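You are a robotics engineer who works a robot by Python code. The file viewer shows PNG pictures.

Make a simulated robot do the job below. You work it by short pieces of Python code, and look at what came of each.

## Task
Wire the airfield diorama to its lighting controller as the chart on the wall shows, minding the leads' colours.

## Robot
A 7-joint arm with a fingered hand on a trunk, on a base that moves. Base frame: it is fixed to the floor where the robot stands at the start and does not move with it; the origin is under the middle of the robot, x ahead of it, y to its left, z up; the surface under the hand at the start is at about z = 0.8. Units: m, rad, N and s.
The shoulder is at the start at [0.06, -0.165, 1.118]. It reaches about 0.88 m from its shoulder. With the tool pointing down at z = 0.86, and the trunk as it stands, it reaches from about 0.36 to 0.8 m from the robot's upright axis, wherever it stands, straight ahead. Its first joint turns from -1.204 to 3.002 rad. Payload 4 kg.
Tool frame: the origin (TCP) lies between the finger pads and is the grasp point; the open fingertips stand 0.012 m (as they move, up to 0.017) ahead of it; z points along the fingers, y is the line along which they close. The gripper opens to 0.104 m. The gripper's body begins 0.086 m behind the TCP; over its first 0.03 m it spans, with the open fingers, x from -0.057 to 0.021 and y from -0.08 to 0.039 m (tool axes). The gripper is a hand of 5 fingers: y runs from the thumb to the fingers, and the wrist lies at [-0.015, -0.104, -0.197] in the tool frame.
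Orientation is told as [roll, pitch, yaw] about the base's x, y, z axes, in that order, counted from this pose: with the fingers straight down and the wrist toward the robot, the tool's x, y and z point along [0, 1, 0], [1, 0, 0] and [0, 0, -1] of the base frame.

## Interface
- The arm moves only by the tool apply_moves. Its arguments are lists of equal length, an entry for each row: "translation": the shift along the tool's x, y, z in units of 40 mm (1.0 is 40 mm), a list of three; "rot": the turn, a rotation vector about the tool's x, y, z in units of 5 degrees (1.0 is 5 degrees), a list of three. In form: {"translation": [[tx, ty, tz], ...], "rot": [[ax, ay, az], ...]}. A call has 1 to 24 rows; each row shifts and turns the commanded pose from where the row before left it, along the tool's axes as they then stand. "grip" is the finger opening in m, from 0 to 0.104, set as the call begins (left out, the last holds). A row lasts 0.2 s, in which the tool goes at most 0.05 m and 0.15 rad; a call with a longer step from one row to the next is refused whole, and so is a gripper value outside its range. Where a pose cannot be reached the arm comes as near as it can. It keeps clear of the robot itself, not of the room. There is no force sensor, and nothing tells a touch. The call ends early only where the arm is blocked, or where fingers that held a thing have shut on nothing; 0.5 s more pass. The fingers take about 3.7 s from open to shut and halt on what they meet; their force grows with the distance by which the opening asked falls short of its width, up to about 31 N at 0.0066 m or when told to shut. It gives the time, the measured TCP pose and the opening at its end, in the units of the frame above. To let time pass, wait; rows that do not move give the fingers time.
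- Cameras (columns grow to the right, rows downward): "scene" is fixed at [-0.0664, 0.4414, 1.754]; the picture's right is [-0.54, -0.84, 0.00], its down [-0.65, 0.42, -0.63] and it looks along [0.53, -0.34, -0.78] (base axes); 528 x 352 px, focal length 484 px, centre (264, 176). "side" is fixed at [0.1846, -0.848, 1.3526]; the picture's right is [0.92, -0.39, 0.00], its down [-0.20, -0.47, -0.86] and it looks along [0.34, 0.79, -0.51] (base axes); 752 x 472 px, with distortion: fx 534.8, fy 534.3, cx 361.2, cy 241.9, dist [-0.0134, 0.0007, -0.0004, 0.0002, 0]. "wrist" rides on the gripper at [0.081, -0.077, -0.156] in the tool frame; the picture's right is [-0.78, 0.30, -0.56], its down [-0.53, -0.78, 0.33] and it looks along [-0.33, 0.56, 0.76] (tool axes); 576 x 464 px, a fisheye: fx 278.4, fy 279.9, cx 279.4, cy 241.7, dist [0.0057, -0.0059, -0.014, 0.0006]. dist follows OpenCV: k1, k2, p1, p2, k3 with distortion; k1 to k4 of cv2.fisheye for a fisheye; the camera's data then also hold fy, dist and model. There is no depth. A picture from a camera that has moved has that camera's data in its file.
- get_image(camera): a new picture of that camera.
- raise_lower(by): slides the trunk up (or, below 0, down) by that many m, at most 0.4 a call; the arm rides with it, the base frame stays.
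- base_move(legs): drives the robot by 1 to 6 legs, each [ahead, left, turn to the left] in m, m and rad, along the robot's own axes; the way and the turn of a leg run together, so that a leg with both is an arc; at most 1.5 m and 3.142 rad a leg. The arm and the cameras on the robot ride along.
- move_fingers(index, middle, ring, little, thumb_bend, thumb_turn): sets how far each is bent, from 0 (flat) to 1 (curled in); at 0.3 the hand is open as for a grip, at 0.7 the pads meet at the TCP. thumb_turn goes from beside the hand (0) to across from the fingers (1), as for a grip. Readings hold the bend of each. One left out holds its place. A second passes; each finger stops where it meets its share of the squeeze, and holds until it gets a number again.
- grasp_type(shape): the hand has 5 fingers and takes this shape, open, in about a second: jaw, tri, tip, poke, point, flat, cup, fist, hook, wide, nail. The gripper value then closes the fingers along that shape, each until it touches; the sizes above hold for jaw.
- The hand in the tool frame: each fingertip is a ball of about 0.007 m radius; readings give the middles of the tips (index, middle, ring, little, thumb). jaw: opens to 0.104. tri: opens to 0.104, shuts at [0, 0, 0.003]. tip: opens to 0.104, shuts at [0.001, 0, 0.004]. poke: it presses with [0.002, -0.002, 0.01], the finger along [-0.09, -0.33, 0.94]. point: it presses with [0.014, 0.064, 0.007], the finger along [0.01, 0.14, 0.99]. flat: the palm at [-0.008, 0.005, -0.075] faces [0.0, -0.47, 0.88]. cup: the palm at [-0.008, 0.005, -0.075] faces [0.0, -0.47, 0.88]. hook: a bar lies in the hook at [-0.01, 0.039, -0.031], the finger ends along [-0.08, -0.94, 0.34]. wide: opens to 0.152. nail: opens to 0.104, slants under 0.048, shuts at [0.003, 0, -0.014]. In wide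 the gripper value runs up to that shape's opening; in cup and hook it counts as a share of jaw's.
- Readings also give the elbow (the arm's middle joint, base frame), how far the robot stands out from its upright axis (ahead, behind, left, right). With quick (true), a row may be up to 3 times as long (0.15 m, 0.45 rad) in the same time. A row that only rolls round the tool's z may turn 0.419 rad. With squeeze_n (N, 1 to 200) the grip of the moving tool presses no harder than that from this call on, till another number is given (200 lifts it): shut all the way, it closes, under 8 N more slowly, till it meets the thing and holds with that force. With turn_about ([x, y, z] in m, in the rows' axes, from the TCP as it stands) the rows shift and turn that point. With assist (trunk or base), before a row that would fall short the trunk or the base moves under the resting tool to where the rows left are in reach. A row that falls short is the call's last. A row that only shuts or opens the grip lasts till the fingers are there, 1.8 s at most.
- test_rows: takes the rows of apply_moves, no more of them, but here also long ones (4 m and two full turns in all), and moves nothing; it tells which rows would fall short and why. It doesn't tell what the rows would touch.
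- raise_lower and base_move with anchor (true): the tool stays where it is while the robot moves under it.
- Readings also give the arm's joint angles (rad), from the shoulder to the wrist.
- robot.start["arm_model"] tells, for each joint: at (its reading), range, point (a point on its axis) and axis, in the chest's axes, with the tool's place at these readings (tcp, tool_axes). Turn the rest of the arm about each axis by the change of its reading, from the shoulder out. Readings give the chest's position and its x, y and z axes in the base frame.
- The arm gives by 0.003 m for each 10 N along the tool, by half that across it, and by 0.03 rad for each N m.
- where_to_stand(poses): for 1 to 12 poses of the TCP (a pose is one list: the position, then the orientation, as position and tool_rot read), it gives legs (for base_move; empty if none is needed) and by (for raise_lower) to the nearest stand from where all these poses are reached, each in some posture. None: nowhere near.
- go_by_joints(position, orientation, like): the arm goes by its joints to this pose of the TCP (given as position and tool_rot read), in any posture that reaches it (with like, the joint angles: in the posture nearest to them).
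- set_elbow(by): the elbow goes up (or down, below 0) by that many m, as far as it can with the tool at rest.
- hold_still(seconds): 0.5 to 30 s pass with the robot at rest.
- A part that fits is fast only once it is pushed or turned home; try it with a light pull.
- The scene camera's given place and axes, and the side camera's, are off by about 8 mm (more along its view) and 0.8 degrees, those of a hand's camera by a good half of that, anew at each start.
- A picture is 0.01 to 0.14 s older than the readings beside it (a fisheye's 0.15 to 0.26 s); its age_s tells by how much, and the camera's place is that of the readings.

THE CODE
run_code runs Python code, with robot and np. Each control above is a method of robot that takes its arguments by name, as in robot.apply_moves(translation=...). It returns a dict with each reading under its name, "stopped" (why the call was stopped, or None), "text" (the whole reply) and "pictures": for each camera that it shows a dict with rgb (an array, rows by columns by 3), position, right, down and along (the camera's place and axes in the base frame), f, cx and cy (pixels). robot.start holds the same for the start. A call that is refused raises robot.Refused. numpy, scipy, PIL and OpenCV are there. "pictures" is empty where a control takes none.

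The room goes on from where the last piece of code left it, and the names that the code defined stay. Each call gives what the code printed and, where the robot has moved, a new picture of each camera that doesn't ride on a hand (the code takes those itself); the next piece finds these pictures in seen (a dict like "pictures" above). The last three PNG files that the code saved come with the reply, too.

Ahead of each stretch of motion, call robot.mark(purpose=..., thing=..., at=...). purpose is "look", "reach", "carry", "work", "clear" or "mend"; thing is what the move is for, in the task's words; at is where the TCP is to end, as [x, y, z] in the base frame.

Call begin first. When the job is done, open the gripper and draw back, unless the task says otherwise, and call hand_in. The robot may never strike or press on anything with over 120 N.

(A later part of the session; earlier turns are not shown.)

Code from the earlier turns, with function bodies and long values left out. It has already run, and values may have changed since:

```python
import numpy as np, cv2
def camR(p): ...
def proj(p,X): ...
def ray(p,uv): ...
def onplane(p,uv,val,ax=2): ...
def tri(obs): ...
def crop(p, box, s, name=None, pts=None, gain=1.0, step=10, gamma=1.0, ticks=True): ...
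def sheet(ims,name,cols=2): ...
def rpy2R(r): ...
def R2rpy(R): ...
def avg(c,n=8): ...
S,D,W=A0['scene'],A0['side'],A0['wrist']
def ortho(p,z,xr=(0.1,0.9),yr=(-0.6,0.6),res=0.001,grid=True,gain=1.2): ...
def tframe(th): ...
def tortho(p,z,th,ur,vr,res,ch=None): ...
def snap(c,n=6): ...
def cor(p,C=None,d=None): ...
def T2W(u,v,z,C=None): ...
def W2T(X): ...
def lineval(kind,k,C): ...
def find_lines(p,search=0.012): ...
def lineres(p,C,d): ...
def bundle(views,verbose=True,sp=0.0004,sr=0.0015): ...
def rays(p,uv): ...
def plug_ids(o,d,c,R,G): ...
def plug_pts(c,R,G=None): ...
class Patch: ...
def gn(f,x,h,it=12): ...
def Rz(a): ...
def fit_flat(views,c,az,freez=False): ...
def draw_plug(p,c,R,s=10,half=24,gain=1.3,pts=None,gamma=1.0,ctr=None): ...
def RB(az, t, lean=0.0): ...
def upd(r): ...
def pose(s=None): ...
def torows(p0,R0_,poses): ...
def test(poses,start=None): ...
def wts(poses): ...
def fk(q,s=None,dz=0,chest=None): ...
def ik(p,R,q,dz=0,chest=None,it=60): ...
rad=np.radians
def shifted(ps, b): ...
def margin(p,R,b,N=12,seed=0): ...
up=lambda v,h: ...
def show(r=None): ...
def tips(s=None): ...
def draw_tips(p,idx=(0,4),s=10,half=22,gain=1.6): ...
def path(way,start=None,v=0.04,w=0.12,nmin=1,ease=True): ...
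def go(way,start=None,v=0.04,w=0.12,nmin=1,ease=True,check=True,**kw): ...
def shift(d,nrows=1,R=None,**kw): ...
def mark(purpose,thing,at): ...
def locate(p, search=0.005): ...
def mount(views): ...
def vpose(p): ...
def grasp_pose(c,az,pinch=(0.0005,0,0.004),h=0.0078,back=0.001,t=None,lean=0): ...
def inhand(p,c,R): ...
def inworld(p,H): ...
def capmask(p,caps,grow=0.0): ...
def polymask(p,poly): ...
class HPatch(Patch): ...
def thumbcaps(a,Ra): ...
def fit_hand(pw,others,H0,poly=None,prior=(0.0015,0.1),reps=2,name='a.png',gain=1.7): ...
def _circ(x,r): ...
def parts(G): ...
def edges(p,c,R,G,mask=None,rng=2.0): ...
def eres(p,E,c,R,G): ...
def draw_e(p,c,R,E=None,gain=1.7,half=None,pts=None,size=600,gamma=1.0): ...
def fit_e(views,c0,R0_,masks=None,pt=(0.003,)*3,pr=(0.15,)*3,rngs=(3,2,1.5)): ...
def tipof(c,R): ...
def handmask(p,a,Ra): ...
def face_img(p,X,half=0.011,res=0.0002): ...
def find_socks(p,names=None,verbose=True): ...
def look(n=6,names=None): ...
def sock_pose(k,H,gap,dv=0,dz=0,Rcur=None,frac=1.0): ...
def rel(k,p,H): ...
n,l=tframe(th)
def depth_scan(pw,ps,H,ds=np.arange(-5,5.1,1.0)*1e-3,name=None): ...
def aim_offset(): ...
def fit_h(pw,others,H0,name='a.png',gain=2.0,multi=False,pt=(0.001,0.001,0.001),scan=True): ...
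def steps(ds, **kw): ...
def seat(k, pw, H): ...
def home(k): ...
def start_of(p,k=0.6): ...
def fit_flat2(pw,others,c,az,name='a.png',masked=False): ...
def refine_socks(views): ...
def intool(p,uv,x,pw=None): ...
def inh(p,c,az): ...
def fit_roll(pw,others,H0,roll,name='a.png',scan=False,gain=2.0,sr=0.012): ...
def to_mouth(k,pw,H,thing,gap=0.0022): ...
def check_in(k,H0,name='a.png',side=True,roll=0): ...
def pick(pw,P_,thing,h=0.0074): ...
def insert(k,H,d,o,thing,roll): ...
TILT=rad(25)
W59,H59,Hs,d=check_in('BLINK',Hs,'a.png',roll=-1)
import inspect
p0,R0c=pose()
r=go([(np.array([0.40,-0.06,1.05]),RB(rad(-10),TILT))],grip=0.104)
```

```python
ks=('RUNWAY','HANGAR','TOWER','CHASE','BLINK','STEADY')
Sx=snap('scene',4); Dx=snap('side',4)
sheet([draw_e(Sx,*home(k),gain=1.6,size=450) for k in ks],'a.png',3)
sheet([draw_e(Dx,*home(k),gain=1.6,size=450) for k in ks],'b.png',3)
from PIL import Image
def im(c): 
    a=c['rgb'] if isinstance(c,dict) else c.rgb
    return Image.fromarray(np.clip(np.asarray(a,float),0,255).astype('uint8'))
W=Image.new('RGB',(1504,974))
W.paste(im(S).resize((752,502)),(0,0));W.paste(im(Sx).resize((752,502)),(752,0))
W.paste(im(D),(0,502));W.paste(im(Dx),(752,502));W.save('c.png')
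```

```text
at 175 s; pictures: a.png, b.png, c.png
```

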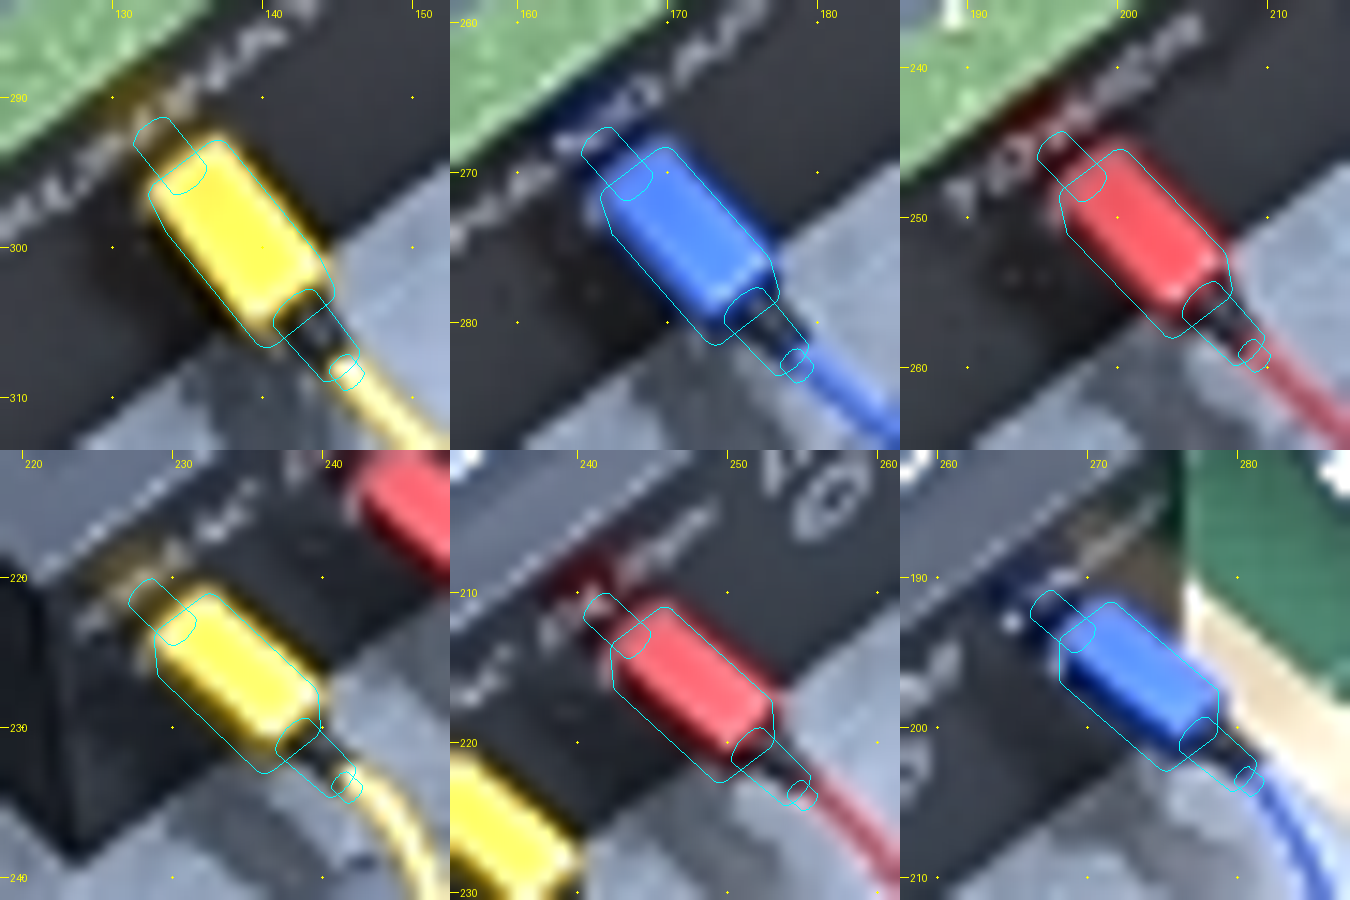

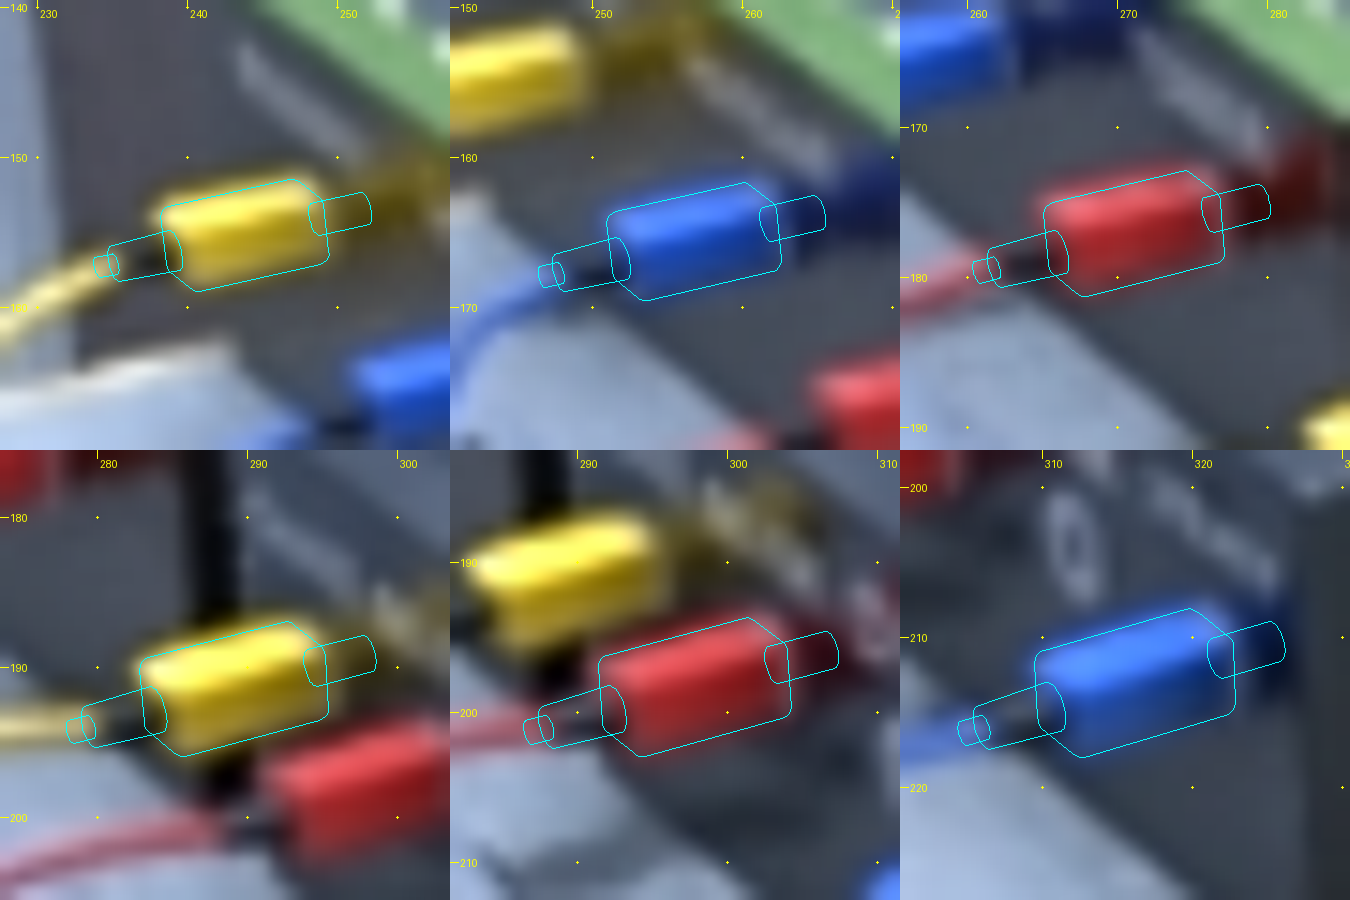

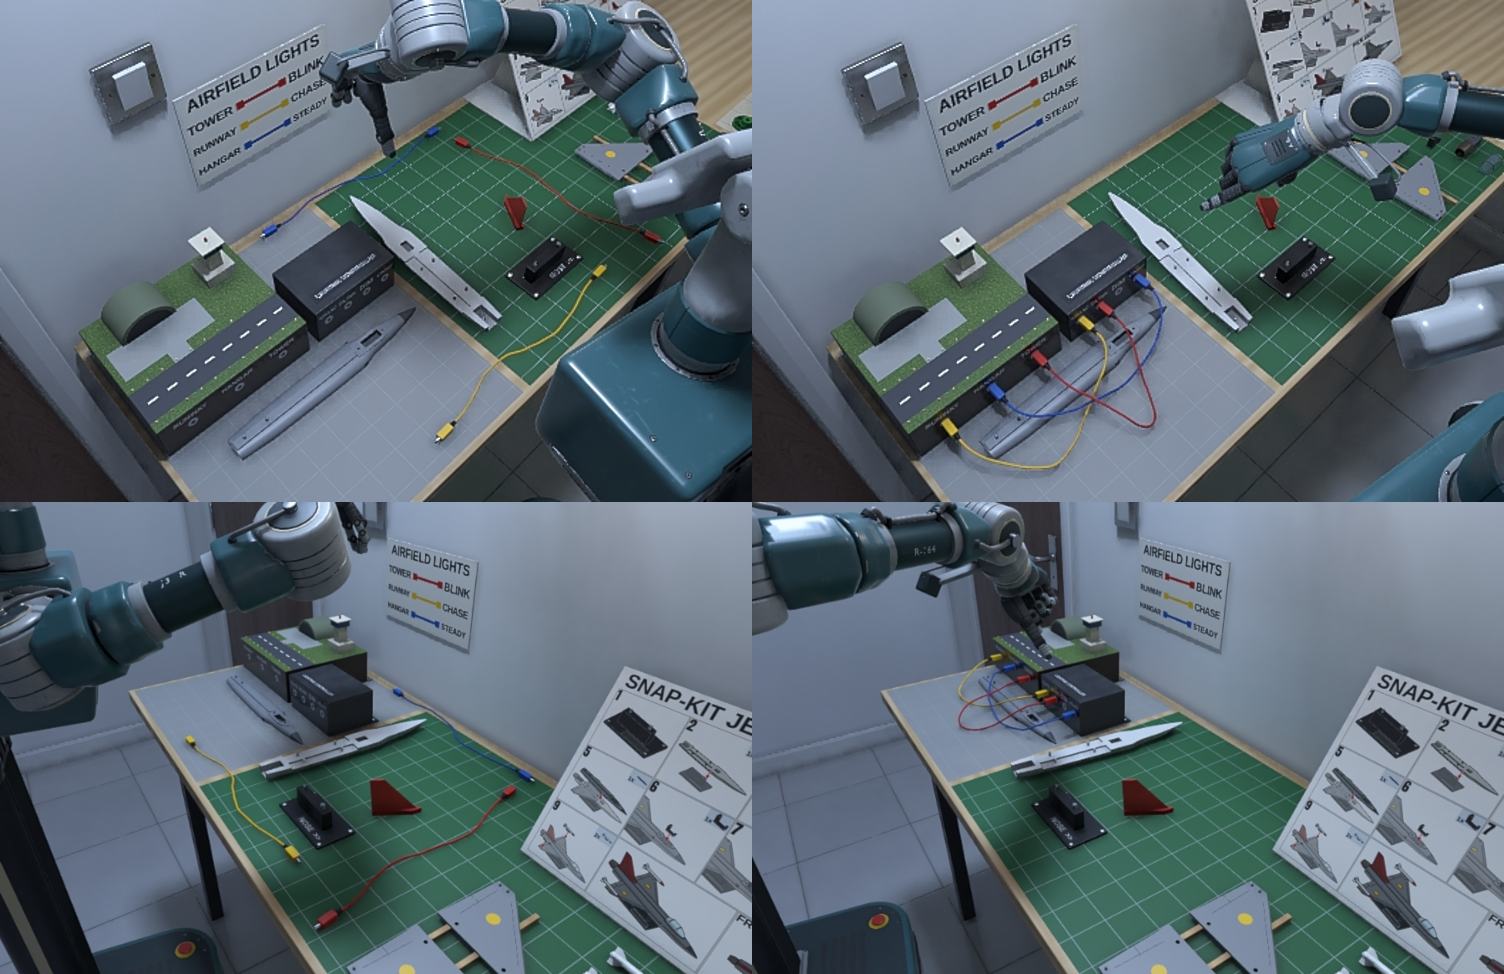

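Request:
hand_in()

```text
Handed in.
```

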